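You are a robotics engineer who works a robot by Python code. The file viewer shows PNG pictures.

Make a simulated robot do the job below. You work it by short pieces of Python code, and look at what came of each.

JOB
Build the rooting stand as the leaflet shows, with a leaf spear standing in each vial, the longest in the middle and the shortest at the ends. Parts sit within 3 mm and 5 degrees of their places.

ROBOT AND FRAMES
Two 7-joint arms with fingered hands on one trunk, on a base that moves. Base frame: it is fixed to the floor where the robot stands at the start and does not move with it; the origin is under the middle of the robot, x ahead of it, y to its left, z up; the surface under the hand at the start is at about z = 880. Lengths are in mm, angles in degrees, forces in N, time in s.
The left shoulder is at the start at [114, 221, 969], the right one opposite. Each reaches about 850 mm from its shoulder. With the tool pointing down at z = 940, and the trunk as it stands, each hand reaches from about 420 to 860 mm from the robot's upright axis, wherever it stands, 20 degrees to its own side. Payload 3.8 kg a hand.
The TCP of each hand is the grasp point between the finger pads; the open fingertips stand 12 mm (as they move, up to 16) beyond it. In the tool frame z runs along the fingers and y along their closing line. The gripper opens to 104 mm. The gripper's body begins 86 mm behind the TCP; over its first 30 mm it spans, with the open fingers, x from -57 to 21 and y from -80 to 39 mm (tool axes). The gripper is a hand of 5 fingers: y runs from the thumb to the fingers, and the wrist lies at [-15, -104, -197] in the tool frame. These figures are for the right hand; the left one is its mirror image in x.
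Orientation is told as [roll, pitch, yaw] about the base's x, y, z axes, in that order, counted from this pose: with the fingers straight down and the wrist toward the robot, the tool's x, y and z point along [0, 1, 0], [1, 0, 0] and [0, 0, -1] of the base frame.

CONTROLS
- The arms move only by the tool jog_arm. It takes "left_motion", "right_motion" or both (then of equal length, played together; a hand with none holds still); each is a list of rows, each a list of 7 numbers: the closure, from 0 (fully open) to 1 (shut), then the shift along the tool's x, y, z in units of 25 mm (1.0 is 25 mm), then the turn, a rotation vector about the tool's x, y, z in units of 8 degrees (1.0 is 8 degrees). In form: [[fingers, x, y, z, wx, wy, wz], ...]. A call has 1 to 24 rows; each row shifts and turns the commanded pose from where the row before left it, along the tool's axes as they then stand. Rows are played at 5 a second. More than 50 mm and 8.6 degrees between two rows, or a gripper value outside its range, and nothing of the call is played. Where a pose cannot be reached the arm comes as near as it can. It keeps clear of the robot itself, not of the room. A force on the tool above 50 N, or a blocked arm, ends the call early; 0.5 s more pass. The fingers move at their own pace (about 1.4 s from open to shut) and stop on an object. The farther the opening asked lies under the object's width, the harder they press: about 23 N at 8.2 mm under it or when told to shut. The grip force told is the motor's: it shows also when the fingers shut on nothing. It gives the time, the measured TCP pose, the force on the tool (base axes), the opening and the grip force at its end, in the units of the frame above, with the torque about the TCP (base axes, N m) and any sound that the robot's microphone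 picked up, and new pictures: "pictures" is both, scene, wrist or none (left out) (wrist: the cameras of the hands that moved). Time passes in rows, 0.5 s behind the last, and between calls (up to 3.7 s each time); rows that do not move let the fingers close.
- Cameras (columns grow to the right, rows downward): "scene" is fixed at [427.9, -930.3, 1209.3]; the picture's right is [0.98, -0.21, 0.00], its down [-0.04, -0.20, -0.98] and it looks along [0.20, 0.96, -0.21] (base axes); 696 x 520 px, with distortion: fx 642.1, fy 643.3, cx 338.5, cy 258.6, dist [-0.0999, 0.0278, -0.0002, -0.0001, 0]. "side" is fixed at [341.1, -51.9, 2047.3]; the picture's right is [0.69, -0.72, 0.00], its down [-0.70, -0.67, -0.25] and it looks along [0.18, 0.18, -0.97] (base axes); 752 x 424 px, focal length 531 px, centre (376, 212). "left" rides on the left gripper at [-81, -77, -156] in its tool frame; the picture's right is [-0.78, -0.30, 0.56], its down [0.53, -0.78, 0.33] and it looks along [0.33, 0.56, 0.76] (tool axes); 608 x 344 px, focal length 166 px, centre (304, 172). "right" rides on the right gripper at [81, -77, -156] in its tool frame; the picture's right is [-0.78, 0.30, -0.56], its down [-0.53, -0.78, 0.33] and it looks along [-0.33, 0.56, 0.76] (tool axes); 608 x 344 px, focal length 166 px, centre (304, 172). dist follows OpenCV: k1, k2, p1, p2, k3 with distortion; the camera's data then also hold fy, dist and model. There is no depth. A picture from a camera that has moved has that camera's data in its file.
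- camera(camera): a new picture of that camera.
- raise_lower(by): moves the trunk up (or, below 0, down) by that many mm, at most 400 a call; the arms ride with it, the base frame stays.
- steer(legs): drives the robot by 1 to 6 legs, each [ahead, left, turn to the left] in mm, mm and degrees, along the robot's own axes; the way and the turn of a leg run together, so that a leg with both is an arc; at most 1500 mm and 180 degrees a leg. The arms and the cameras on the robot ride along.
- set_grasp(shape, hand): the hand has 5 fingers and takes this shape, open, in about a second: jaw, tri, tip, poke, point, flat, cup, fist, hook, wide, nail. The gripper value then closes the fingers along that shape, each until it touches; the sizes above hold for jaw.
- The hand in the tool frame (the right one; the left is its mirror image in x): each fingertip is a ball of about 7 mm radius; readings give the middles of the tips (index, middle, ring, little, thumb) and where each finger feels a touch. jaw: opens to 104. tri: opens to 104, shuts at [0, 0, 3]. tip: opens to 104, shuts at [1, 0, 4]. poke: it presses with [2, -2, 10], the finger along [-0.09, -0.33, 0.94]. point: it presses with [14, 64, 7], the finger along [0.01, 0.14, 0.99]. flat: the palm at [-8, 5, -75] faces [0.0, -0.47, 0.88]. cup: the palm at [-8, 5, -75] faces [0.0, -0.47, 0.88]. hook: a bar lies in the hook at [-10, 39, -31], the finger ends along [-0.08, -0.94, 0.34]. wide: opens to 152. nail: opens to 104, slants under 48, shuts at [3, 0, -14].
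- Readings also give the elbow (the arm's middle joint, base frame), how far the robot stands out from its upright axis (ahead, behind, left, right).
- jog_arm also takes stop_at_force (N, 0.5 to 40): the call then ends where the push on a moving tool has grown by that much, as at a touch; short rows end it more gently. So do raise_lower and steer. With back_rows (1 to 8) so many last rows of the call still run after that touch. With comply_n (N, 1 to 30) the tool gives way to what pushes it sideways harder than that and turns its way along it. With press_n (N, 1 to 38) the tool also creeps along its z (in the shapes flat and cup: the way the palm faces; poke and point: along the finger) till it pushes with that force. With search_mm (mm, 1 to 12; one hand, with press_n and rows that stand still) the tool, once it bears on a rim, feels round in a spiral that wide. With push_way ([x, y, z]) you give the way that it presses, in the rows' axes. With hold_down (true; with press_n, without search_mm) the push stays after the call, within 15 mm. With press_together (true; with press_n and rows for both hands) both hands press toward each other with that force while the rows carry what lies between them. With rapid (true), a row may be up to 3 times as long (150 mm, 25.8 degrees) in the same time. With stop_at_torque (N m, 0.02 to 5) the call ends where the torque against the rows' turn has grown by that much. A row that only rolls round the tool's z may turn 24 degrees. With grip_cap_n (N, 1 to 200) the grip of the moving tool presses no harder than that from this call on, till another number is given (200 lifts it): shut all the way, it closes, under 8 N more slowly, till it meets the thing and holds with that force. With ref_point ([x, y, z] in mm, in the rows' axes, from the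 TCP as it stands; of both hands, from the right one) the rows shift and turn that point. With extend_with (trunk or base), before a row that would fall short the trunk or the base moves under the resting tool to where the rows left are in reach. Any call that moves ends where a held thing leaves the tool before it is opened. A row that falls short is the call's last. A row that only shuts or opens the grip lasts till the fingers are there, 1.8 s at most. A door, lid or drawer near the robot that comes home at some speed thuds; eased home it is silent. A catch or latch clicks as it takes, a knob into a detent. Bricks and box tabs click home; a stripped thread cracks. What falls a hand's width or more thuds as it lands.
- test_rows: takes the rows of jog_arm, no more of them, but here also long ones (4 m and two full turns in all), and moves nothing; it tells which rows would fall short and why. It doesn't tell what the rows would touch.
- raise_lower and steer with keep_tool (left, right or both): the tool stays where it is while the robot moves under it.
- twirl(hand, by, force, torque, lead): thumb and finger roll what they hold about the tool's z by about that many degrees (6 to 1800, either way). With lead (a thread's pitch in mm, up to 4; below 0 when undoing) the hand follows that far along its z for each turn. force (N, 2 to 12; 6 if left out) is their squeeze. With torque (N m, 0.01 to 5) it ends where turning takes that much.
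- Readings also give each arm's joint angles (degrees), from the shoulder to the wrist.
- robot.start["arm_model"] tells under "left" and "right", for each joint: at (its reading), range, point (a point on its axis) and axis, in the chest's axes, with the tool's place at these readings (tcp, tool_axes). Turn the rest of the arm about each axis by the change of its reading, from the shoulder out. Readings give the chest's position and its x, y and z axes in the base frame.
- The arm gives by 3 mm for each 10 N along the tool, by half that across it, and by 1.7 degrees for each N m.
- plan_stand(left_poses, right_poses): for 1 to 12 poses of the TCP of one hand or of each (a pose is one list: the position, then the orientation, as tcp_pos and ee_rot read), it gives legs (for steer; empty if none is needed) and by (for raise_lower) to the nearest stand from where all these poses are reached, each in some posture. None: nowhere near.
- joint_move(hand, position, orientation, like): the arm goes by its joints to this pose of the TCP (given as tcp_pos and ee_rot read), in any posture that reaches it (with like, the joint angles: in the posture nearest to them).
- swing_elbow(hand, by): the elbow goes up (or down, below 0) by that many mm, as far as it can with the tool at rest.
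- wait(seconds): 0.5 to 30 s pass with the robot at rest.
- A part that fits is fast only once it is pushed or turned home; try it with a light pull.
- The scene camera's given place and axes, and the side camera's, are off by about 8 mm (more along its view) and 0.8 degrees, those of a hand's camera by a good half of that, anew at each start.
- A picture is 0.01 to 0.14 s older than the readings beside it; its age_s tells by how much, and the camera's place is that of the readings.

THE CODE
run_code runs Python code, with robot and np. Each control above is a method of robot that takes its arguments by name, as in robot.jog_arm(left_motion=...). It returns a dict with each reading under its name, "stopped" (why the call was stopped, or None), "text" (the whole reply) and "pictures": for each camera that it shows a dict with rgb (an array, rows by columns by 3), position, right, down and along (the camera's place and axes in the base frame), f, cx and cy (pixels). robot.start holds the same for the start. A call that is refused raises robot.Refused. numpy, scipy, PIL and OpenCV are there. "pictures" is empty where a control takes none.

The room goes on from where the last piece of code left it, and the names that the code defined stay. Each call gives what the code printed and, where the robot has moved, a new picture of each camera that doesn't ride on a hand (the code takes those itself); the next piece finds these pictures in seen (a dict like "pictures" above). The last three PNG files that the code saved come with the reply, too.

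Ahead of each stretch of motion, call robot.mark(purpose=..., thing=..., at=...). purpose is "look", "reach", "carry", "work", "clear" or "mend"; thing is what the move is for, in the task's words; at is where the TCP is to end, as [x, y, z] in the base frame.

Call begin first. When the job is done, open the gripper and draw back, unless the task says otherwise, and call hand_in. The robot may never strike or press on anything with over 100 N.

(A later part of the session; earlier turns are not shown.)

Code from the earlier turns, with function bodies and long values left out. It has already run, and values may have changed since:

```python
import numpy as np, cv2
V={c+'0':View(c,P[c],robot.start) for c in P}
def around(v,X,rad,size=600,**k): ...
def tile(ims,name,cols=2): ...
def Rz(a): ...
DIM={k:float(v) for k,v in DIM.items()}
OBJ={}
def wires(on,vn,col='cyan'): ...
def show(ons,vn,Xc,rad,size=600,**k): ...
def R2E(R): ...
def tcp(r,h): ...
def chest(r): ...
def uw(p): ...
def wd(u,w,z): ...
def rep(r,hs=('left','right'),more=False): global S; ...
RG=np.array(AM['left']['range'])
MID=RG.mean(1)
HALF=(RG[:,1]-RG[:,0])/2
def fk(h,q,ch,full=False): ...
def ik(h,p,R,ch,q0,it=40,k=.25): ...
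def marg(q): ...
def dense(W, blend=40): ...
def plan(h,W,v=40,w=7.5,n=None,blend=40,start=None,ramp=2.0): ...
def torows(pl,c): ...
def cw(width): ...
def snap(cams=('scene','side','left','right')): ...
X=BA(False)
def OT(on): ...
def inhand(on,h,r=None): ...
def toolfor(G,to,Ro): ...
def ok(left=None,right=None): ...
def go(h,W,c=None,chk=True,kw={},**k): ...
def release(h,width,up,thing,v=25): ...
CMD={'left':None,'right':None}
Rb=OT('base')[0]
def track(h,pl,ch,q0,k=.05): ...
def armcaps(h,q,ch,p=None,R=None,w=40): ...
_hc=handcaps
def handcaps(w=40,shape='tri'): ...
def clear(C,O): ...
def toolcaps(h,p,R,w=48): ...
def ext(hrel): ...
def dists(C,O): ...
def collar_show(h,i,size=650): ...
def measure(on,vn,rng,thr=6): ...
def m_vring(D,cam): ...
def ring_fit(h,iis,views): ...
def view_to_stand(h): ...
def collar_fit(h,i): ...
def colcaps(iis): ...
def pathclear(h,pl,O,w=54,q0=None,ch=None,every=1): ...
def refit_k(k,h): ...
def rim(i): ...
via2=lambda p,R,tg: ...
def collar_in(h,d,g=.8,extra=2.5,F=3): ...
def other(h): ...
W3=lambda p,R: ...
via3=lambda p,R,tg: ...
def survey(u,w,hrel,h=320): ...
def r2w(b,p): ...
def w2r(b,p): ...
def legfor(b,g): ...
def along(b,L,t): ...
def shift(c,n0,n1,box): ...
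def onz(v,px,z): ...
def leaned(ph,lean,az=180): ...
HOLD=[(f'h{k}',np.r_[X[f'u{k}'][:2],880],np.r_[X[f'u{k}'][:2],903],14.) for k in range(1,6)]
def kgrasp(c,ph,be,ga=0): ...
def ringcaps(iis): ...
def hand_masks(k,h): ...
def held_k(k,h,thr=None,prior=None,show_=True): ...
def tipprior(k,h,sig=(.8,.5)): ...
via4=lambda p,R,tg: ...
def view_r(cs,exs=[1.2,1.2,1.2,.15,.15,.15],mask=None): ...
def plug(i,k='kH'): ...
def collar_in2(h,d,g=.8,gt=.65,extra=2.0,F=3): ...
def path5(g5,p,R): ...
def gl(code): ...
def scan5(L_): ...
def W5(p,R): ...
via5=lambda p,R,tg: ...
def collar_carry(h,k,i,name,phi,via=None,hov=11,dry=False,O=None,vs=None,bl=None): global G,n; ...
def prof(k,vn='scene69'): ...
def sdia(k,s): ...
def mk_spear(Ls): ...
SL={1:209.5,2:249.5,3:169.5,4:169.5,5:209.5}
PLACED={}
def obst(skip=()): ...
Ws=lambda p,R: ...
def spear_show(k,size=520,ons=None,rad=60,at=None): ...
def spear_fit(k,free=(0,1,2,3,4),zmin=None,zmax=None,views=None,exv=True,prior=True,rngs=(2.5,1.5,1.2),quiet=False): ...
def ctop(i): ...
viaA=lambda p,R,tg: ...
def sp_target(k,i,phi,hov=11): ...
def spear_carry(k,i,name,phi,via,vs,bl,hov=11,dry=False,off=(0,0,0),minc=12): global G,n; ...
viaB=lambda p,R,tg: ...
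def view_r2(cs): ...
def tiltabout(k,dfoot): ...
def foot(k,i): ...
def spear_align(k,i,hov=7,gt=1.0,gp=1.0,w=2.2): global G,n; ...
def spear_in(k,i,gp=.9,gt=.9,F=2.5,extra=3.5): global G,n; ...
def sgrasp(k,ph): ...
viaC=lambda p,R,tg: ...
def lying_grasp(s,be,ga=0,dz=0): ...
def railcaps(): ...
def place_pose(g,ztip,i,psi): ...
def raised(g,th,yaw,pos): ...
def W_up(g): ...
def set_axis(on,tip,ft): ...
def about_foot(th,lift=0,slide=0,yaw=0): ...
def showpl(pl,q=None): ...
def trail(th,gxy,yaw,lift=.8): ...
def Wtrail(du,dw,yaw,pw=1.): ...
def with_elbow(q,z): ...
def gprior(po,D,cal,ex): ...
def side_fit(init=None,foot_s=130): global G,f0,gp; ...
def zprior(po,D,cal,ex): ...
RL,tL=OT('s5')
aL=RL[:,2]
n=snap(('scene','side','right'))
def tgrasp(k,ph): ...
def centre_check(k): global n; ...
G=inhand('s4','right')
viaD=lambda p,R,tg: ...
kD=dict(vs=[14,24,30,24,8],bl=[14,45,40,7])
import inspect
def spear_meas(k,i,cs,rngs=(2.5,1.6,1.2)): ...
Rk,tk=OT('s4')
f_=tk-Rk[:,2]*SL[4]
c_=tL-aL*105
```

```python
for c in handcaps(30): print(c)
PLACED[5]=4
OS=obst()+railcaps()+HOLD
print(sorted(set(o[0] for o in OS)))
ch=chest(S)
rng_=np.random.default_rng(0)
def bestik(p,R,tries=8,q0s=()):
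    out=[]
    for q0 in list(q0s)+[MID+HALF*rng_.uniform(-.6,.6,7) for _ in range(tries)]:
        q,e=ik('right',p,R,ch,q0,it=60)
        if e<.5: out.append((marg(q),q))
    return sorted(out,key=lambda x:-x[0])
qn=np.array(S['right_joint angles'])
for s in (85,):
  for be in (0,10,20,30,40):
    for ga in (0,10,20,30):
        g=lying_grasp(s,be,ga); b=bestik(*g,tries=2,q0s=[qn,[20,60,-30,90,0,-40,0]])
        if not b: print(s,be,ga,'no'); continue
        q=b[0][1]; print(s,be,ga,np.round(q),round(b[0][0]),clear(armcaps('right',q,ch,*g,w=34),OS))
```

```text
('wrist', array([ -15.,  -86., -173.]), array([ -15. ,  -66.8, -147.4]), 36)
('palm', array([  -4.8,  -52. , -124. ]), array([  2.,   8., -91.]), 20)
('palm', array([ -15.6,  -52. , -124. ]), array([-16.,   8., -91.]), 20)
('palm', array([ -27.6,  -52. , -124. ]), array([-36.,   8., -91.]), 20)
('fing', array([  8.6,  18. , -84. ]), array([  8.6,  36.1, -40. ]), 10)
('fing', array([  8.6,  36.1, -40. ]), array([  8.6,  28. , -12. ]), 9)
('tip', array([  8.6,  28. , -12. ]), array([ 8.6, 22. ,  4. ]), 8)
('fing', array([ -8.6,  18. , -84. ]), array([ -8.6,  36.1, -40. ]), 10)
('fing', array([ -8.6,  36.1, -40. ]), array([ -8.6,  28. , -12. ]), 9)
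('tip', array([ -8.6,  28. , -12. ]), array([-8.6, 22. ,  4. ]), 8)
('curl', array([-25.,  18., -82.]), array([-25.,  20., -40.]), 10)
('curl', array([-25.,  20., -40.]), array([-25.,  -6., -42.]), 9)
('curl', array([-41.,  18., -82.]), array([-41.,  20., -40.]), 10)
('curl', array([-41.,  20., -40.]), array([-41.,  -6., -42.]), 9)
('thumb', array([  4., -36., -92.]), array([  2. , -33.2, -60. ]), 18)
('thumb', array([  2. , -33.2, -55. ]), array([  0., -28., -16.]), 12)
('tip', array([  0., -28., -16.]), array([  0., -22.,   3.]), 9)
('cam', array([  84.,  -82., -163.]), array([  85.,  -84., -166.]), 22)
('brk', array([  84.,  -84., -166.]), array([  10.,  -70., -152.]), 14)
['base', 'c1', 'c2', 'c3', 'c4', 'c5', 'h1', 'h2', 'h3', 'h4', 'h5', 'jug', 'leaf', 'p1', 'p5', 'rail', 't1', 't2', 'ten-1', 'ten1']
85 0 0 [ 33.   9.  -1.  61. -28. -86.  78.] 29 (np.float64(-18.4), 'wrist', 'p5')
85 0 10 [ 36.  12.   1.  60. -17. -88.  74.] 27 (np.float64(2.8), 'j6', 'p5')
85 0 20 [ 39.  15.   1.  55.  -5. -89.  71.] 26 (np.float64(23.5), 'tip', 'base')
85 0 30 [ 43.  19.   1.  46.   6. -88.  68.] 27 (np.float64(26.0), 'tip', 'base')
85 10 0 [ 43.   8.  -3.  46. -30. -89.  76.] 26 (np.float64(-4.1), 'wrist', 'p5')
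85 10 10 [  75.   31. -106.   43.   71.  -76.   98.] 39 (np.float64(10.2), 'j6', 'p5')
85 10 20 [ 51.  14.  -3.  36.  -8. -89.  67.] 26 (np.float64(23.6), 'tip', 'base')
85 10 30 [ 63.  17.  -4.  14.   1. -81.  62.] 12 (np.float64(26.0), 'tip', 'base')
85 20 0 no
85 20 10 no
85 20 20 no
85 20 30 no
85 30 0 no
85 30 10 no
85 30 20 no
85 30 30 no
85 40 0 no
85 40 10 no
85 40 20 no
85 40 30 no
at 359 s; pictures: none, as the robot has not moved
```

```python
for s,be in ((85,0),(85,10),(75,10)):
    g=lying_grasp(s,be,20)
    for psi in (25,35,45,55,65):
        row=[]
        for zt in np.arange(1101,1175,3):
            pp=place_pose(g,zt,2,psi); C=toolcaps('right',*pp,w=15); D=dists(C,OS)
            nm=np.array([c[0] for c in C]); ft=np.isin(nm,['tip','fing','thumb'])
            if D[ft].min()>2 and D[~ft].min()>6: break
        b=bestik(*pp,tries=3,q0s=[[40,15,0,55,0,-80,70]])
        print(s,be,psi,'drop',zt-1101,clear(C,OS),[(np.round(q).tolist(),round(m),np.round(uw(fk('right',q,ch,True)[2][3])).tolist()) for m,q in b[:2]])
```

```text
85 0 25 drop 57 (np.float64(6.8), 'curl', 'c3') []
85 0 35 drop 63 (np.float64(7.5), 'curl', 'c3') [([47.0, -10.0, -34.0, 30.0, 101.0, 93.0, 17.0], 13, [263.0, -425.0, 1147.0]), ([44.0, -14.0, -17.0, 30.0, 84.0, 88.0, 17.0], 9, [248.0, -424.0, 1144.0])]
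85 0 45 drop 66 (np.float64(8.3), 'curl', 'c3') [([32.0, -8.0, -21.0, 53.0, 86.0, 77.0, 9.0], 15, [255.0, -476.0, 1095.0]), ([56.0, 11.0, -84.0, 53.0, -31.0, -102.0, -158.0], 13, [357.0, -450.0, 1165.0])]
85 0 55 drop 66 (np.float64(7.1), 'curl', 'c3') [([24.0, -3.0, -20.0, 66.0, 86.0, 65.0, 7.0], 20, [260.0, -514.0, 1072.0])]
85 0 65 drop 66 (np.float64(6.3), 'curl', 'c3') [([18.0, -2.0, -15.0, 75.0, 84.0, 50.0, 6.0], 21, [254.0, -543.0, 1057.0]), ([17.0, -3.0, -14.0, 75.0, 83.0, 49.0, 7.0], 20, [251.0, -542.0, 1057.0])]
85 10 25 drop 24 (np.float64(5.9), 'tip', 'c2') []
85 10 35 drop 51 (np.float64(6.5), 'curl', 'c3') [([43.0, -7.0, -35.0, 41.0, 110.0, 93.0, 5.0], 16, [273.0, -439.0, 1132.0]), ([40.0, -12.0, -21.0, 41.0, 95.0, 87.0, 4.0], 11, [250.0, -439.0, 1128.0])]
85 10 45 drop 57 (np.float64(7.7), 'curl', 'c3') [([30.0, -7.0, -21.0, 61.0, 95.0, 77.0, -4.0], 16, [254.0, -484.0, 1089.0])]
85 10 55 drop 57 (np.float64(6.6), 'curl', 'c3') [([22.0, -4.0, -19.0, 72.0, 96.0, 64.0, -9.0], 19, [254.0, -519.0, 1068.0]), ([79.0, 19.0, -121.0, 72.0, 6.0, -99.0, -147.0], 16, [408.0, -439.0, 1255.0])]
85 10 65 drop 57 (np.float64(6.9), 'curl', 'c3') [([16.0, -4.0, -12.0, 81.0, -84.0, -48.0, 167.0], 5, [242.0, -546.0, 1055.0]), ([16.0, -4.0, -12.0, 81.0, -84.0, -48.0, 167.0], 5, [242.0, -546.0, 1055.0])]
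75 10 25 drop 12 (np.float64(4.0), 'tip', 'c2') []
75 10 35 drop 42 (np.float64(7.3), 'curl', 'c3') [([42.0, -8.0, -30.0, 42.0, 104.0, 91.0, 4.0], 15, [264.0, -440.0, 1130.0])]
75 10 45 drop 48 (np.float64(8.6), 'curl', 'c3') [([78.0, 10.0, -121.0, 61.0, 16.0, -103.0, -147.0], 12, [373.0, -414.0, 1250.0]), ([78.0, 10.0, -121.0, 61.0, 16.0, -103.0, -147.0], 12, [374.0, -415.0, 1250.0])]
75 10 55 drop 48 (np.float64(7.6), 'curl', 'c3') [([73.0, 22.0, -110.0, 73.0, -3.0, -99.0, -153.0], 16, [414.0, -453.0, 1232.0]), ([74.0, 21.0, -112.0, 73.0, -2.0, -99.0, -152.0], 16, [413.0, -452.0, 1235.0])]
75 10 65 drop 48 (np.float64(7.9), 'curl', 'c3') [([17.0, -0.0, -17.0, 81.0, 101.0, 52.0, -12.0], 23, [262.0, -550.0, 1056.0]), ([16.0, -3.0, -14.0, 81.0, 98.0, 50.0, -13.0], 20, [250.0, -548.0, 1055.0])]
at 359 s; pictures: none, as the robot has not moved
```

```python
ks=[k for k in V if k.startswith('right') and k[5:].isdigit() and int(k[5:])>=86]
print(ks)
print([k for k in dir(V[ks[0]]) if not k.startswith('_')])
from PIL import Image, ImageDraw
ims=[]
for k in ks[:12]:
    im=Image.fromarray(np.asarray(V[k].rgb if hasattr(V[k],'rgb') else V[k].im).astype(np.uint8)).crop((130,60,460,344)); ImageDraw.Draw(im).text((3,3),k,fill='red'); ims.append(im)
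W_=Image.new('RGB',(330*4,284*3))
for i,im in enumerate(ims): W_.paste(im,((i%4)*330,(i//4)*284))
W_.save('a.png')
print({k:X[k] for k in X if k[0] in 'ut' and len(k)==2}, [k for k in OBJ], HOLD)
```

```text
['right86', 'right87', 'right88', 'right89', 'right90', 'right91', 'right92', 'right93', 'right94', 'right95', 'right96', 'right97', 'right98', 'right99', 'right100', 'right101']
['R0', 'ex', 'f', 'name', 'onz', 'p', 'pose', 'proj', 'r', 'ray', 'rgb', 't0']
{'t1': array([ 761.55, -103.64, 1096.24]), 't2': array([ 781.46, -154.89, 1135.89]), 't3': array([ 801.25, -205.69, 1056.15]), 't4': array([ 820.82, -256.7 , 1056.5 ]), 't5': array([ 840.36, -308.12, 1096.76]), 'u1': array([ 761.57, -102.9 ,  913.  ]), 'u2': array([ 781.68, -153.83,  913.  ]), 'u3': array([ 801.11, -205.35,  913.  ]), 'u4': array([ 820.97, -256.82,  913.  ]), 'u5': array([ 840.96, -307.35,  913.  ])} ['base', 'rail', 'pinA', 'pinB', 'post1', 'post2', 'v1', 'k1', 'v2', 'k2', 'v3', 'k3', 'v4', 'k4', 'v5', 'k5', 'held', 'postR', 'b_', 'postL', 'railH', 'held4', 'top', 'holeR', 'pinH', 'tenL', 'tenR', 'k1_', 'k2_', 'k3_', 'k4_', 'base2', 'vH', 'top_', 'w1', 'w2', 'w3', 'w4', 'w5', 'kH', 'c1', 'c2', 'c3', 'c2_', 'c3_', 'c4', 'c4_', 'c5', 's1', 's2', 's3', 's4', 's5', 'c1_', 'p1', 't1_'] [('h1', array([ 760.21, -103.54,  880.  ]), array([ 760.21, -103.54,  903.  ]), 14.0), ('h2', array([ 780.13, -153.7 ,  880.  ]), array([ 780.13, -153.7 ,  903.  ]), 14.0), ('h3', array([ 799.09, -206.12,  880.  ]), array([ 799.09, -206.12,  903.  ]), 14.0), ('h4', array([ 819.22, -256.92,  880.  ]), array([ 819.22, -256.92,  903.  ]), 14.0), ('h5', array([ 839.09, -308.27,  880.  ]), array([ 839.09, -308.27,  903.  ]), 14.0)]
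at 359 s; pictures: a.png
```

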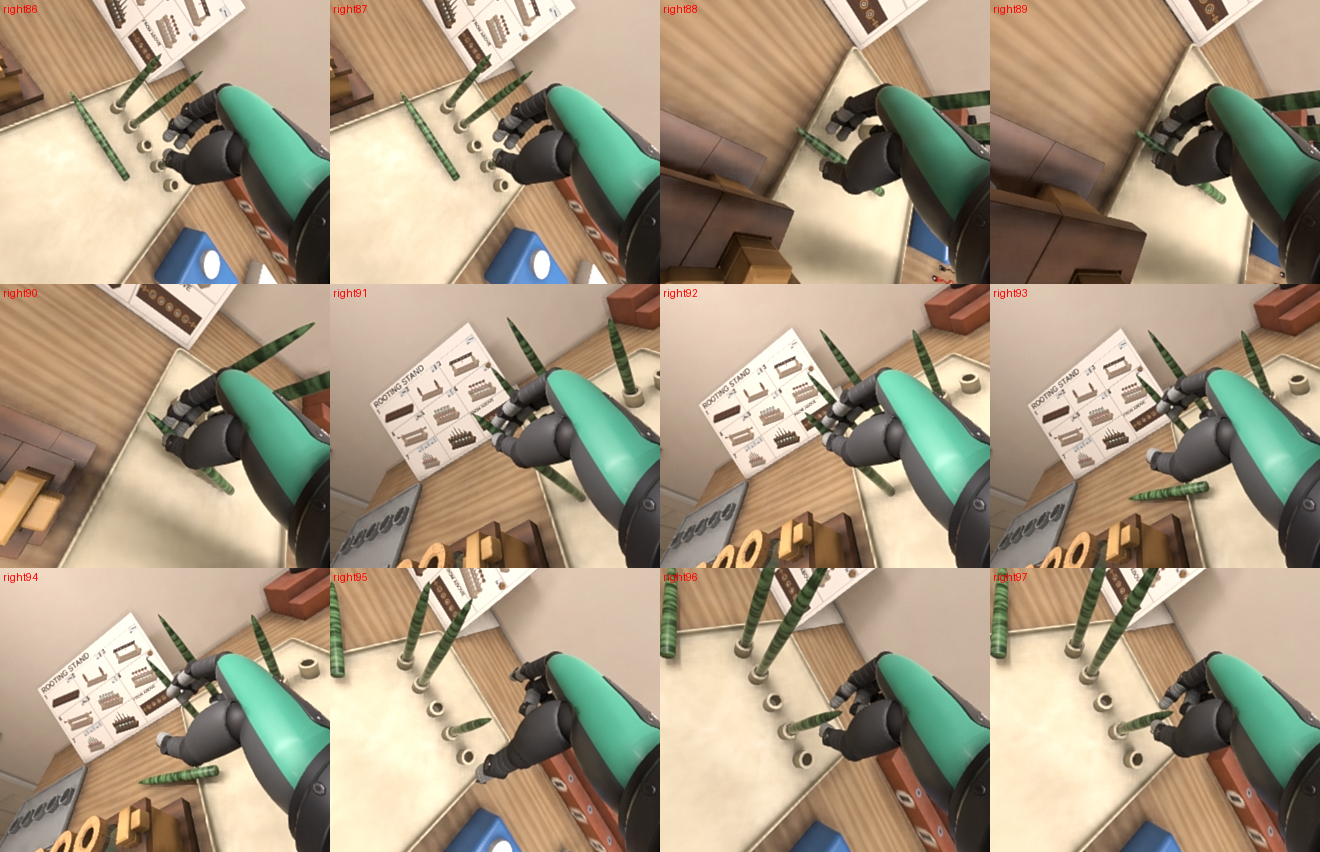

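```python
for s in (95,105,115):
  for be in (4,8,12):
    for ga in (8,12,16):
        g=lying_grasp(s,be,ga,-1); q,e=ik('right',*g,ch,[39,15,1,55,-5,-89,71],it=60)
        T=np.array([[6,19,4],[-11,19,4],[0,-19,3]])@g[1].T+g[0]
        C=armcaps('right',q,ch,*g,w=24)
        print(s,be,ga,np.round(q),round(e,1),clear([c for c in C if c[0] not in('tip','fing','thumb')],OS),'tip bottoms',np.round(T[:,2]-7,1))
print(OBJ['s4']['pose'], [k for k in DIM], DIM.get('spear'), {k:v for k,v in OBJ['s5'].items() if k not in('keep',)})
```

```text
95 4 8 [ 36.  13.  -4.  59. -16. -91.  75.] 0.0 (np.float64(-1.3), 'j6', 'p5') tip bottoms [886.  887.2 892.7]
95 4 12 [ 37.  14.  -3.  57. -12. -91.  73.] 0.0 (np.float64(9.3), 'j6', 'p5') tip bottoms [884.7 885.9 894. ]
95 4 16 [ 39.  15.  -2.  55.  -8. -91.  71.] 0.0 (np.float64(21.5), 'j6', 'p5') tip bottoms [883.4 884.5 895.2]
95 8 8 [ 40.  13.  -5.  53. -16. -92.  73.] 0.0 (np.float64(3.0), 'j6', 'p5') tip bottoms [885.6 888.  892.7]
95 8 12 [ 41.  14.  -4.  51. -13. -92.  72.] 0.0 (np.float64(12.8), 'j6', 'p5') tip bottoms [884.3 886.6 894. ]
95 8 16 [ 43.  15.  -3.  49.  -9. -92.  70.] 0.0 (np.float64(24.4), 'j6', 'p5') tip bottoms [883.  885.3 895.2]
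95 12 8 [ 45.  13.  -7.  45. -17. -92.  72.] 0.0 (np.float64(9.7), 'j6', 'p5') tip bottoms [885.2 888.7 892.7]
95 12 12 [ 46.  13.  -6.  44. -13. -92.  70.] 0.0 (np.float64(18.3), 'j6', 'p5') tip bottoms [883.9 887.4 894. ]
95 12 16 [ 47.  14.  -5.  41. -10. -92.  68.] 0.0 (np.float64(28.9), 'j6', 'p5') tip bottoms [882.6 886.  895.2]
105 4 8 [ 34.  14.  -3.  63. -16. -92.  74.] 0.0 (np.float64(-0.9), 'j6', 'p5') tip bottoms [887.4 888.5 894.1]
105 4 12 [ 35.  15.  -2.  61. -12. -93.  72.] 0.0 (np.float64(9.7), 'j6', 'p5') tip bottoms [886.  887.2 895.3]
105 4 16 [ 36.  15.  -1.  60.  -8. -93.  71.] 0.0 (np.float64(21.8), 'j6', 'p5') tip bottoms [884.7 885.9 896.6]
105 8 8 [ 37.  13.  -4.  57. -17. -94.  72.] 0.0 (np.float64(0.4), 'j6', 'p5') tip bottoms [887.  889.3 894.1]
105 8 12 [ 39.  14.  -3.  56. -13. -94.  71.] 0.0 (np.float64(10.7), 'j6', 'p5') tip bottoms [885.6 888.  895.3]
105 8 16 [ 40.  15.  -2.  54.  -9. -94.  69.] 0.0 (np.float64(22.6), 'j6', 'p5') tip bottoms [884.3 886.6 896.6]
105 12 8 [ 41.  13.  -6.  51. -17. -94.  71.] 0.0 (np.float64(4.7), 'j6', 'p5') tip bottoms [886.6 890.1 894.1]
105 12 12 [ 43.  14.  -5.  49. -14. -94.  69.] 0.0 (np.float64(14.2), 'j6', 'p5') tip bottoms [885.2 888.7 895.3]
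105 12 16 [ 44.  15.  -4.  47. -10. -94.  68.] 0.0 (np.float64(25.4), 'j6', 'p5') tip bottoms [884.  887.4 896.6]
115 4 8 [ 31.  14.  -2.  66. -16. -94.  73.] 0.0 (np.float64(1.8), 'j6', 'p5') tip bottoms [888.7 889.9 895.4]
115 4 12 [ 32.  15.  -1.  65. -12. -94.  72.] 0.0 (np.float64(11.8), 'j6', 'p5') tip bottoms [887.4 888.6 896.7]
115 4 16 [ 34.  16.   0.  64.  -8. -94.  70.] 0.0 (np.float64(23.6), 'j6', 'p5') tip bottoms [886.1 887.2 897.9]
115 8 8 [ 35.  13.  -3.  61. -17. -95.  71.] 0.0 (np.float64(-0.1), 'j6', 'p5') tip bottoms [888.3 890.7 895.4]
115 8 12 [ 36.  14.  -2.  60. -13. -95.  70.] 0.0 (np.float64(10.3), 'j6', 'p5') tip bottoms [887.  889.3 896.7]
115 8 16 [ 37.  15.  -1.  58.  -9. -96.  68.] 0.0 (np.float64(22.4), 'j6', 'p5') tip bottoms [885.7 888.  897.9]
115 12 8 [ 39.  13.  -4.  55. -18. -96.  70.] 0.0 (np.float64(1.3), 'j6', 'p5') tip bottoms [887.9 891.4 895.4]
115 12 12 [ 40.  14.  -3.  54. -14. -96.  68.] 0.0 (np.float64(11.4), 'j6', 'p5') tip bottoms [886.6 890.1 896.7]
115 12 16 [ 41.  15.  -3.  52. -10. -96.  67.] 0.0 (np.float64(23.1), 'j6', 'p5') tip bottoms [885.3 888.7 897.9]
[ 559.36  -29.01 1060.81    0.1     0.25   -2.08] ['bw', 'bl', 'ms', 'mw', 'mt', 'hs', 'hd', 'rw', 'rl', 'sw', 'st', 'rd', 'ph', 'pw', 'pt', 'th', 'tw', 'tt', 'kw', 'kl', 'kh', 'nw', 'nh', 'nl', 'vd', 'vs', 'cd', 'ci', 'ch', 'qh', 'qd', 'bt', 'bu', 'bv', 'hw', 'hh', 'hz', 'vl'] None {'model': <function mk_spear.<locals>.m at 0x7fd9eb795620>, 'pose': array([659.71,  72.96, 884.97, -97.79,   0.  ,   2.33]), 'views': ['side94', 'right94'], 'free': [0, 1, 2, 3, 5]}
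at 359 s; pictures: none, as the robot has not moved
```

```python
g5=lying_grasp(108,8,15,-1); print(g5[0],R2E(g5[1]),uw(g5[0]))
p,R=tcp(S,'right')
WA=[(p+[0,0,42],R),(np.r_[wd([625,-258,1085])] ,g5[1])]
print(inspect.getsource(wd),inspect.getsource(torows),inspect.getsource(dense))
plA=plan('right',WA,v=[22,35],blend=15,ramp=1.5)
rowsA=[[cw(24),0,0,0,0,0,0]]+torows(plA,cw(24))
plB=plan('right',[(g5[0]+[0,0,40]+Rb@[3,0,0],g5[1]),g5],start=WA[-1],v=[35,12],blend=15)
rowsB=torows(plB,cw(26))
print(len(rowsA),len(rowsB)); print(robot.test_rows(right_motion=rowsA+rowsB)['text'])
q=pathclear('right',plA,OS,w=24); q=pathclear('right',plB,OS,w=40,q0=q); print(np.round(q))
```

```text
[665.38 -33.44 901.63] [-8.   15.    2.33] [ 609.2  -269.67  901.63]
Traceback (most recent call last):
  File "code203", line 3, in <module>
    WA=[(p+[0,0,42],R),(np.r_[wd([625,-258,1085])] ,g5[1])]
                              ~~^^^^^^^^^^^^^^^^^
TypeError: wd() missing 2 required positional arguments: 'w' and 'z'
at 359 s; pictures: none, as the robot has not moved
```

```python
WA=[(p+[0,0,42],R),(wd(625,-258,1085),g5[1])]
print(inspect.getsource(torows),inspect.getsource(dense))
plA=plan('right',WA,v=[22,35],blend=15,ramp=1.5)
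rowsA=[[cw(24),0,0,0,0,0,0]]+torows(plA,cw(24))
plB=plan('right',[(g5[0]+[0,0,40]+Rb@[3,0,0],g5[1]),g5],start=WA[-1],v=[35,12],blend=15)
rowsB=torows(plB,cw(26))
print(len(rowsA),len(rowsB)); print(robot.test_rows(right_motion=rowsA+rowsB)['text'])
q=pathclear('right',plA,OS,w=24); q=pathclear('right',plB,OS,w=40,q0=q); print(np.round(q))
for x in track('right',plA,ch,qn): print(x)
```

```text
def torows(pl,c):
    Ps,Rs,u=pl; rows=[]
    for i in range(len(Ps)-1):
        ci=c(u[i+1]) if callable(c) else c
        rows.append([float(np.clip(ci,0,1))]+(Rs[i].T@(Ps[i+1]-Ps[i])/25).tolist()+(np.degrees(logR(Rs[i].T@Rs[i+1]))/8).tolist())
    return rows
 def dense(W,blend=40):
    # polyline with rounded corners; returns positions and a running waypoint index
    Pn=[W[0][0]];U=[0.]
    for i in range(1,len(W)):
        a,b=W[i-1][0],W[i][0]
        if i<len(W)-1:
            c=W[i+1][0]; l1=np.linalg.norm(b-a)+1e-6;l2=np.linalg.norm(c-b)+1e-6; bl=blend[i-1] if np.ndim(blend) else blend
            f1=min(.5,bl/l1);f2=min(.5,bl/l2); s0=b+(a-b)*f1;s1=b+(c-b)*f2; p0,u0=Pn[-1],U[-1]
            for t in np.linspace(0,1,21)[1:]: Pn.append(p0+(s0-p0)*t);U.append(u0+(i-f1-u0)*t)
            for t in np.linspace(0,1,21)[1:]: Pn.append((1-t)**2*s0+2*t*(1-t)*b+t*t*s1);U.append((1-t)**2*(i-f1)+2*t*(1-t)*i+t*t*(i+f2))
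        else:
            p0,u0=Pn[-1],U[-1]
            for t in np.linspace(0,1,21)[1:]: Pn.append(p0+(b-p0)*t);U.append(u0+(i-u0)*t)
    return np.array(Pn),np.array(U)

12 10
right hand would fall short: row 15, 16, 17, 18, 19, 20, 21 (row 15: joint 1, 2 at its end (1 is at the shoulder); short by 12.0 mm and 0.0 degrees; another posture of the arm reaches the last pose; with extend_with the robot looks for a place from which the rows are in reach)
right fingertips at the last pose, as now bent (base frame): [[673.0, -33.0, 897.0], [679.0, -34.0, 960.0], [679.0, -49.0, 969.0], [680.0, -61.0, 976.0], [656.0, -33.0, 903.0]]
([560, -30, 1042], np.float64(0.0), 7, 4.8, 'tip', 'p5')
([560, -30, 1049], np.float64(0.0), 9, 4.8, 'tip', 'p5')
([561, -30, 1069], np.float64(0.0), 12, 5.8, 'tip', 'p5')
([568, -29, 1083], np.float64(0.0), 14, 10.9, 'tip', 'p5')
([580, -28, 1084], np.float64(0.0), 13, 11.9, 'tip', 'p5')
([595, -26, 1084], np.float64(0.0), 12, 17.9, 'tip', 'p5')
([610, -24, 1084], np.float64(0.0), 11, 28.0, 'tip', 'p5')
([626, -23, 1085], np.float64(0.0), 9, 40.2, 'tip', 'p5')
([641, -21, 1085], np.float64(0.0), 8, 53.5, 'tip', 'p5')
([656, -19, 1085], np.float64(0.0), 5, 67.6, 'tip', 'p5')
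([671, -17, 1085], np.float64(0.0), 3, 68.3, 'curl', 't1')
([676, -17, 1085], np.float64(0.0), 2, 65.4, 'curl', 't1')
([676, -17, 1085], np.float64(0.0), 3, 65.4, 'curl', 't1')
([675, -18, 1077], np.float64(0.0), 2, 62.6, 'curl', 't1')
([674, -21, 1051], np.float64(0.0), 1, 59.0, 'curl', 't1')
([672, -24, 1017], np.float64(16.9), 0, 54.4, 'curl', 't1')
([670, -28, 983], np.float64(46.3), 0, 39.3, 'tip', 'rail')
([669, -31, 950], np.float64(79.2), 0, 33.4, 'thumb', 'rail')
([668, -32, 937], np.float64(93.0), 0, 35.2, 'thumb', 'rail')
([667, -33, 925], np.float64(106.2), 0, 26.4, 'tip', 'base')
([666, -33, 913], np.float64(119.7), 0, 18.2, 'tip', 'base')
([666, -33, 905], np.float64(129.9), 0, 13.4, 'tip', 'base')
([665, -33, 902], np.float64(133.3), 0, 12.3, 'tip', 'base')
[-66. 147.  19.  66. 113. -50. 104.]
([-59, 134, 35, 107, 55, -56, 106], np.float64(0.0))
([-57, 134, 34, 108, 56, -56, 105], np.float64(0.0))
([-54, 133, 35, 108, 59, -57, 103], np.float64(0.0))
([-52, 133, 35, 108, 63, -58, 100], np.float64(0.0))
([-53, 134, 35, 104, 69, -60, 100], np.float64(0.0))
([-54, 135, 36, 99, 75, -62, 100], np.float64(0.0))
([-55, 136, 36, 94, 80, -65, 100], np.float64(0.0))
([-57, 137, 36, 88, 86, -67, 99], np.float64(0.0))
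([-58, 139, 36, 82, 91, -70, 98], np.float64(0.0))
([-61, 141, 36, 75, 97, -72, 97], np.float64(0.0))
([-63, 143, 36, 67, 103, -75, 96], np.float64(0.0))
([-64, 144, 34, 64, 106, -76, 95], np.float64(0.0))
at 359 s; pictures: scene, side
```

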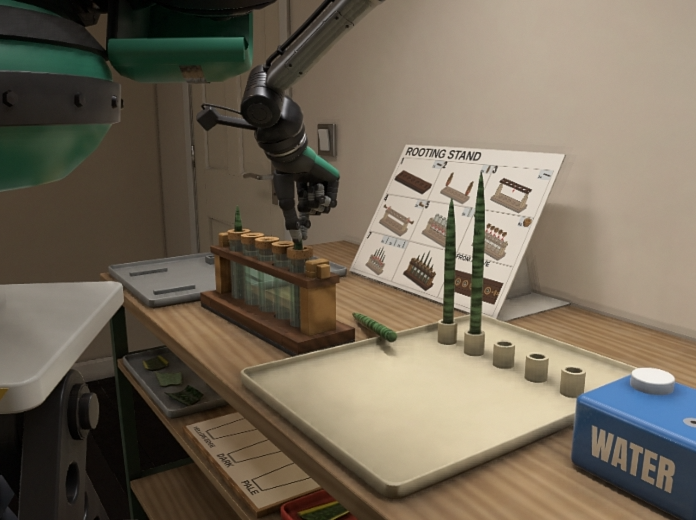

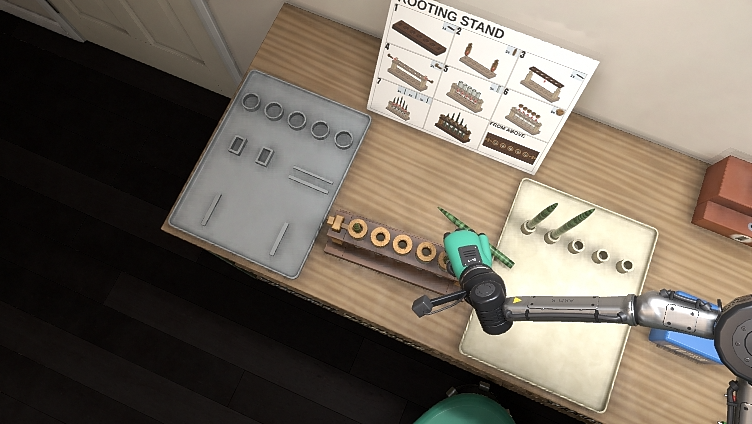

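```python
a,B,pts,ax=fk('right',qn,ch,True)
for i in range(7): print(i,np.round(uw(pts[i])),np.round(ax[i],2))
q_=qn.copy(); q_[1]=90
a2,B2,pts2,ax2=fk('right',q_,ch,True); print('pole elbow',uw(pts2[3]), ax2[0]@ax2[2]); POLE=pts2[3]
print('fore',np.linalg.norm(pts[5]-pts[3]),'upper',np.linalg.norm(pts[3]-pts[1]))
def wristof(p,R): return p+R@[-15,-104,-197.]
for k in (1,2):
    for ph in (25,35,45):
        g=tgrasp(k,ph)
        for dz in (0,60): print(k,ph,dz,round(np.linalg.norm(wristof(g[0]+[0,0,dz],g[1])-POLE)))
def family(p,R,q0,step=6,N=60):
    out=[]
    for sg in (1,-1):
        q,e=ik('right',p,R,ch,q0,it=40,k=0); pv=None
        if e>1: print('not reached',e); return
        for it in range(N):
            a,B,pts,ax=fk('right',q,ch,True); J=np.vstack([np.cross(ax,a-pts).T,200*ax.T]); nv=np.linalg.svd(J)[2][-1]
            if pv is None: nv=nv*np.sign(nv[1])*sg
            elif nv@pv<0: nv=-nv
            pv=nv; out.append((sg*it,np.round(q),np.round(uw(pts[3]))))
            q2=q+nv*step
            if marg(q2)<0: break
            q,e=ik('right',p,R,ch,q2,it=3,k=0)
    return sorted(out,key=lambda x:x[0])
g=tgrasp(2,32)
for x in family(g[0]+[0,0,60],g[1],[-40,110,50,108,70,-71,84])[::3]: print(x)
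```

```text
0 [ 158. -620. 1328.] [ 0.99 -0.11 -0.  ]
1 [ 220. -652. 1328.] [-0.05 -0.5   0.87]
2 [ 300. -635. 1357.] [0.79 0.51 0.34]
3 [ 488. -571. 1413.] [-0.52  0.27  0.81]
4 [ 486. -476. 1359.] [-0.54  0.63 -0.56]
5 [ 425. -302. 1234.] [0.24 0.75 0.61]
6 [ 454. -283. 1191.] [ 0.38  0.51 -0.77]
pole elbow [ 491.39 -762.03 1315.58] 0.9999372317679911
fore 329.32310238687313 upper 293.54229767172995
1 25 0 348
1 25 60 346
1 35 0 338
1 35 60 335
1 45 0 331
1 45 60 328
2 25 0 293
2 25 60 298
2 35 0 283
2 35 60 288
2 45 0 277
2 45 60 282
(-59, array([143.,  -3., 129., 110., -93., -31., -76.]), array([ 315., -483., 1548.]))
(-56, array([134.,  -9., 122., 110., -85., -40., -75.]), array([ 301., -444., 1518.]))
(-53, array([125., -14., 113., 110., -79., -50., -74.]), array([ 292., -412., 1480.]))
(-50, array([114., -18., 104., 110., -73., -59., -71.]), array([ 287., -388., 1437.]))
(-47, array([104., -19.,  95., 110., -67., -68., -67.]), array([ 286., -373., 1391.]))
(-44, array([ 93., -19.,  85., 110., -61., -76., -63.]), array([ 289., -367., 1344.]))
(-41, array([ 83., -18.,  76., 110., -54., -83., -58.]), array([ 296., -370., 1297.]))
(-38, array([ 73., -15.,  67., 110., -47., -90., -52.]), array([ 306., -382., 1251.]))
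(-35, array([ 64., -10.,  59., 110., -39., -97., -46.]), array([ 320., -403., 1209.]))
(-32, array([  55.,   -4.,   52.,  110.,  -30., -102.,  -38.]), array([ 336., -432., 1172.]))
(-29, array([  47.,    3.,   46.,  110.,  -21., -106.,  -29.]), array([ 354., -467., 1144.]))
(-26, array([  41.,   10.,   40.,  110.,  -11., -108.,  -20.]), array([ 373., -506., 1124.]))
(-23, array([  34.,   18.,   36.,  110.,   -0., -109.,  -11.]), array([ 392., -549., 1114.]))
(-20, array([  28.,   26.,   32.,  110.,   10., -109.,   -1.]), array([ 411., -593., 1113.]))
(-17, array([  22.,   35.,   29.,  110.,   21., -106.,    8.]), array([ 429., -638., 1122.]))
(-14, array([  16.,   44.,   27.,  110.,   31., -102.,   17.]), array([ 445., -681., 1142.]))
(-11, array([  8.,  54.,  26., 110.,  40., -96.,  25.]), array([ 458., -721., 1171.]))
(-8, array([ -0.,  63.,  27., 110.,  48., -90.,  32.]), array([ 468., -753., 1208.]))
(-5, array([-12.,  71.,  32., 110.,  54., -84.,  37.]), array([ 473., -775., 1244.]))
(-2, array([-25.,  76.,  41., 110.,  58., -79.,  40.]), array([ 474., -786., 1271.]))
(0, array([-34.,  78.,  48., 110.,  60., -77.,  41.]), array([ 475., -790., 1284.]))
(3, array([-47.,  80.,  59., 110.,  62., -74.,  43.]), array([ 475., -794., 1299.]))
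(6, array([-61.,  81.,  71., 110.,  64., -72.,  44.]), array([ 474., -797., 1310.]))
at 359 s; pictures: none, as the robot has not moved
```

```python
print(kD)
g2=tgrasp(2,32); p,R=tcp(S,'right')
G2=(g2[1].T@OT('s2')[0], g2[1].T@(OT('s2')[1]-g2[0]))
for ph in (30,40):
    yv=g2[1][:,1]; Rv=Rz(21+ph-np.degrees(np.arctan2(yv[1],yv[0]))+OBJ['s2']['pose'][5])
    tg=toolfor(G2,ctop(3)+[0,0,SL[2]+11],Rv); tb=(tg[0]-[0,0,139],tg[1])
    W=[(p+[0,0,45],R),(g2[0]+[0,0,50],g2[1]),g2,(g2[0]+[0,0,50],g2[1]),(wd(590,-330,1270),g2[1]),tg,tb]
    pl=plan('right',W,n=24,blend=5); print(ph,robot.test_rows(right_motion=torows(pl,.8))['text'].split('\n')[0])
    pl=plan('right',W,v=30,blend=5); tr=track('right',pl,ch,qn); print(tr[::4],tr[-1])
```

```text
{'vs': [14, 24, 30, 24, 8], 'bl': [14, 45, 40, 7]}
30 every row is in reach
[([-59, 134, 35, 107, 55, -56, 106], np.float64(0.0)), ([-45, 124, 31, 112, 61, -58, 94], np.float64(0.0)), ([-20, 97, 17, 115, 60, -66, 67], np.float64(0.0)), ([-15, 69, 32, 110, 52, -80, 37], np.float64(0.0)), ([-10, 78, 28, 112, 58, -83, 44], np.float64(0.0)), ([-12, 111, 25, 110, 80, -74, 62], np.float64(0.0)), ([-32, 134, 36, 98, 88, -66, 74], np.float64(0.0)), ([-54, 145, 55, 82, 83, -71, 78], np.float64(0.0)), ([-63, 145, 50, 86, 74, -63, 89], np.float64(0.0))] ([-63, 146, 50, 86, 74, -62, 89], np.float64(0.0))
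40 every row is in reach
[([-59, 134, 35, 107, 55, -56, 106], np.float64(0.0)), ([-45, 124, 31, 112, 61, -58, 94], np.float64(0.0)), ([-20, 97, 17, 115, 60, -66, 67], np.float64(0.0)), ([-15, 69, 32, 110, 52, -80, 37], np.float64(0.0)), ([-10, 78, 28, 112, 58, -83, 44], np.float64(0.0)), ([-12, 111, 25, 110, 80, -74, 62], np.float64(0.0)), ([-32, 132, 36, 99, 89, -64, 68], np.float64(0.0)), ([-49, 144, 49, 85, 88, -62, 69], np.float64(0.0)), ([-59, 144, 46, 88, 76, -55, 80], np.float64(0.0))] ([-60, 144, 46, 88, 75, -54, 81], np.float64(0.0))
at 359 s; pictures: scene, side
```

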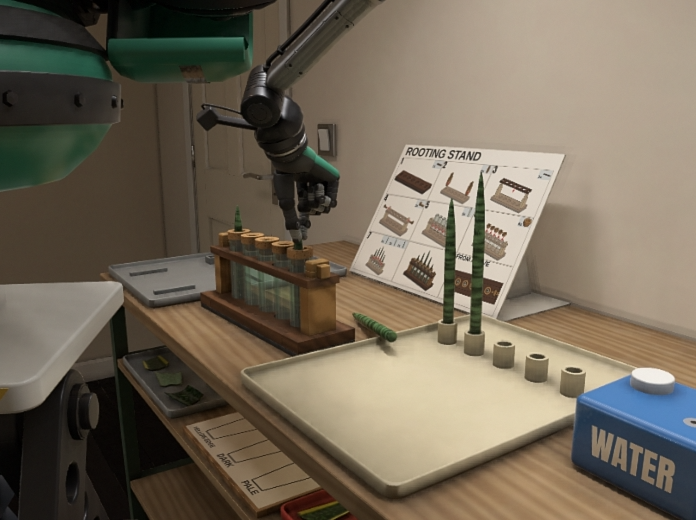

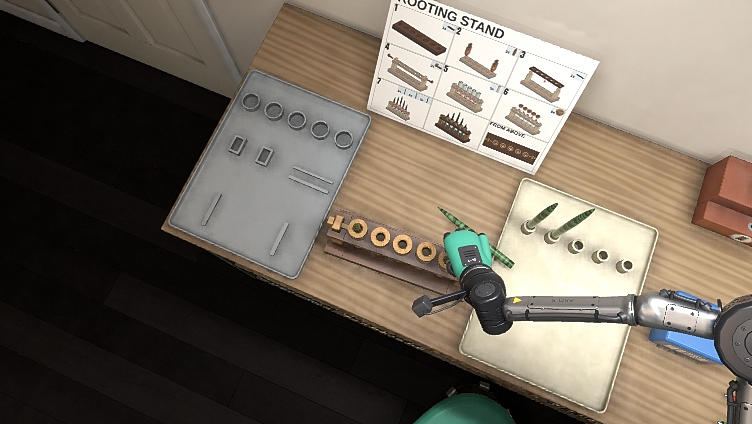

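```python
SHAPE=['tip']
def handcaps(w=40):
    C=_hc(w); C[-1]=('brk',np.array([84,-84,-166.]),np.array([10,-70,-152.]),14)
    if SHAPE[0]=='tip':
        C=[c for c in C if not(c[0] in('fing','tip') and c[1][0]<-5) and c[0]!='curl']
        for x,y,z in ((-8,-2.5,-57),(-25.4,-5.2,-64),(-38,-6.4,-68)):
            x2=x-(6 if x<-30 else 0)
            C+=[('curl',np.array([x2,18,-82.]),np.array([x2,30,z+10.]),10),('curl',np.array([x2,30,z+10.]),np.array([x,10,z+14.]),9.5),('curl',np.array([x,10,z+14.]),np.array([x,y,z]),8.5)]
    return C
g1=tgrasp(1,44); h1=(g1[0]+[0,0,56],g1[1]); print(np.linalg.norm(wristof(*h1)-POLE))
p,R=tcp(S,'right')
WA=[(p+[0,0,55],R),(h1[0]+wd(-60,50,6),h1[1]),h1]
plA=plan('right',WA,v=[24,42,30],blend=[22,30],ramp=2)
rowsA=[[cw(24),0,0,0,0,0,0]]+torows(plA,cw(24)); print(len(rowsA)); ok(right=rowsA)
OS=obst()+railcaps()+HOLD
q=pathclear('right',plA,OS,w=24); print(np.round(q))
print(clear(armcaps('right',q,ch,*g1,w=24),obst([1])))
```

```text
328.3236566621813
12
([560, -30, 1042], np.float64(0.0), 7, 4.8, 'tip', 'p5')
([560, -30, 1047], np.float64(0.0), 9, 4.8, 'tip', 'p5')
([560, -30, 1064], np.float64(0.0), 11, 4.8, 'tip', 'p5')
([562, -31, 1086], np.float64(0.0), 14, 15.2, 'tip', 'p5')
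([582, -38, 1104], np.float64(0.0), 19, 34.6, 'tip', 'p5')
([616, -51, 1115], np.float64(0.0), 25, 65.1, 'tip', 'p5')
([651, -64, 1126], np.float64(0.0), 31, 99.3, 'tip', 'p5')
([685, -77, 1134], np.float64(0.0), 35, 78.4, 'tip', 't1')
([711, -86, 1136], np.float64(0.0), 37, 55.4, 'tip', 't1')
([737, -95, 1134], np.float64(0.0), 39, 34.5, 'tip', 't1')
([756, -101, 1132], np.float64(0.0), 41, 24.6, 'tip', 't1')
([762, -103, 1131], np.float64(0.0), 41, 23.3, 'tip', 't1')
[-17.  87.  19. 103.  67. -60.  36.]
(np.float64(18.9), 'curl', 't2')
at 359 s; pictures: scene, side
```

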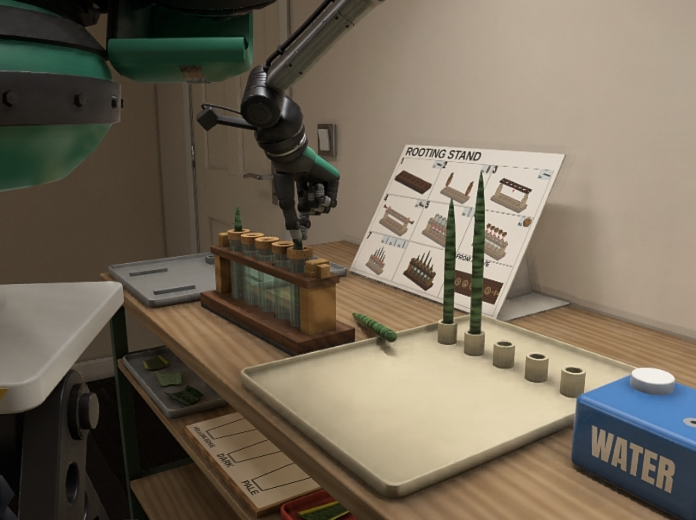

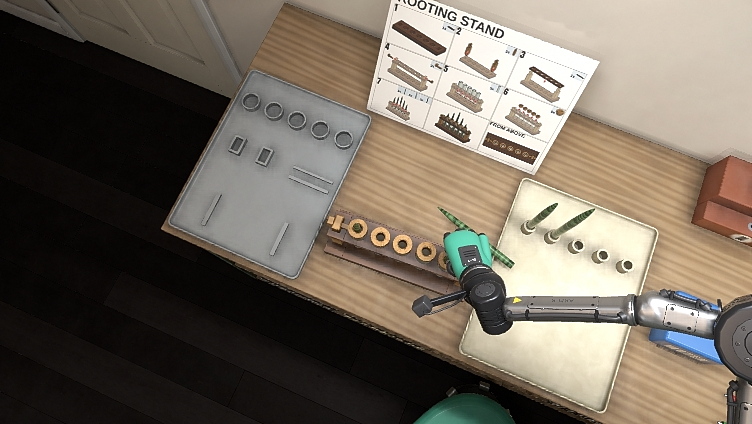

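```python
r=release('right',24,46,'short leaf spear in the right end vial',v=24)
assert not r['stopped']
robot.mark(purpose='reach',thing='medium leaf spear',at=g1[0].tolist())
p,R=CMD['right']
W=[(p+wd(25,-20,22),R),(h1[0]+wd(-60,50,6),h1[1]),h1]
r=go('right',W,v=[35,42,30],blend=[22,30],start=CMD['right'],ramp=2,kw=dict(more=True))
n=snap(('scene','side','right')); print(uw(np.array(S['right_elbow'])))
tile([around(V[f'scene{n}'],ctop(3),150,650,gain=1.5),around(V[f'right{n}'],OT('s1')[1],70,650,gain=1.2,curves=wires('s1',f'right{n}'))],'a.png')
```

```text
t 360.9 stopped: None
  right [560.5, -31.3, 1089.3] [0.0, -2.5, 52.9] F [0.4, 1.3, 0.5] T [-0.01, -0.03, 0.01] w 26.5 g 0.1 q [-53, 131, 37, 109, 60, -60, 99]
  > right joints allow a turn about the tool's z of: [50.0, -50.0]
t 363.4 stopped: None
  right [763.0, -103.9, 1132.6] [-0.2, -0.9, 65.0] F [-0.2, 0.0, 1.1] T [0.0, 0.0, 0.0] w 26.5 g 0.1 q [-24, 88, 26, 102, 68, -59, 36]
   tips [[-0.6, 20.0, 3.9], [-9.6, -3.9, -47.0], [-25.0, -7.2, -55.2], [-35.5, -8.3, -61.9], [-0.6, -21.1, 3.2]]
  > right joints allow a turn about the tool's z of: [140.0, -100.0]
snap 102
[ 489.77 -762.24 1319.7 ]
at 363 s; pictures: scene, side, a.png
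```

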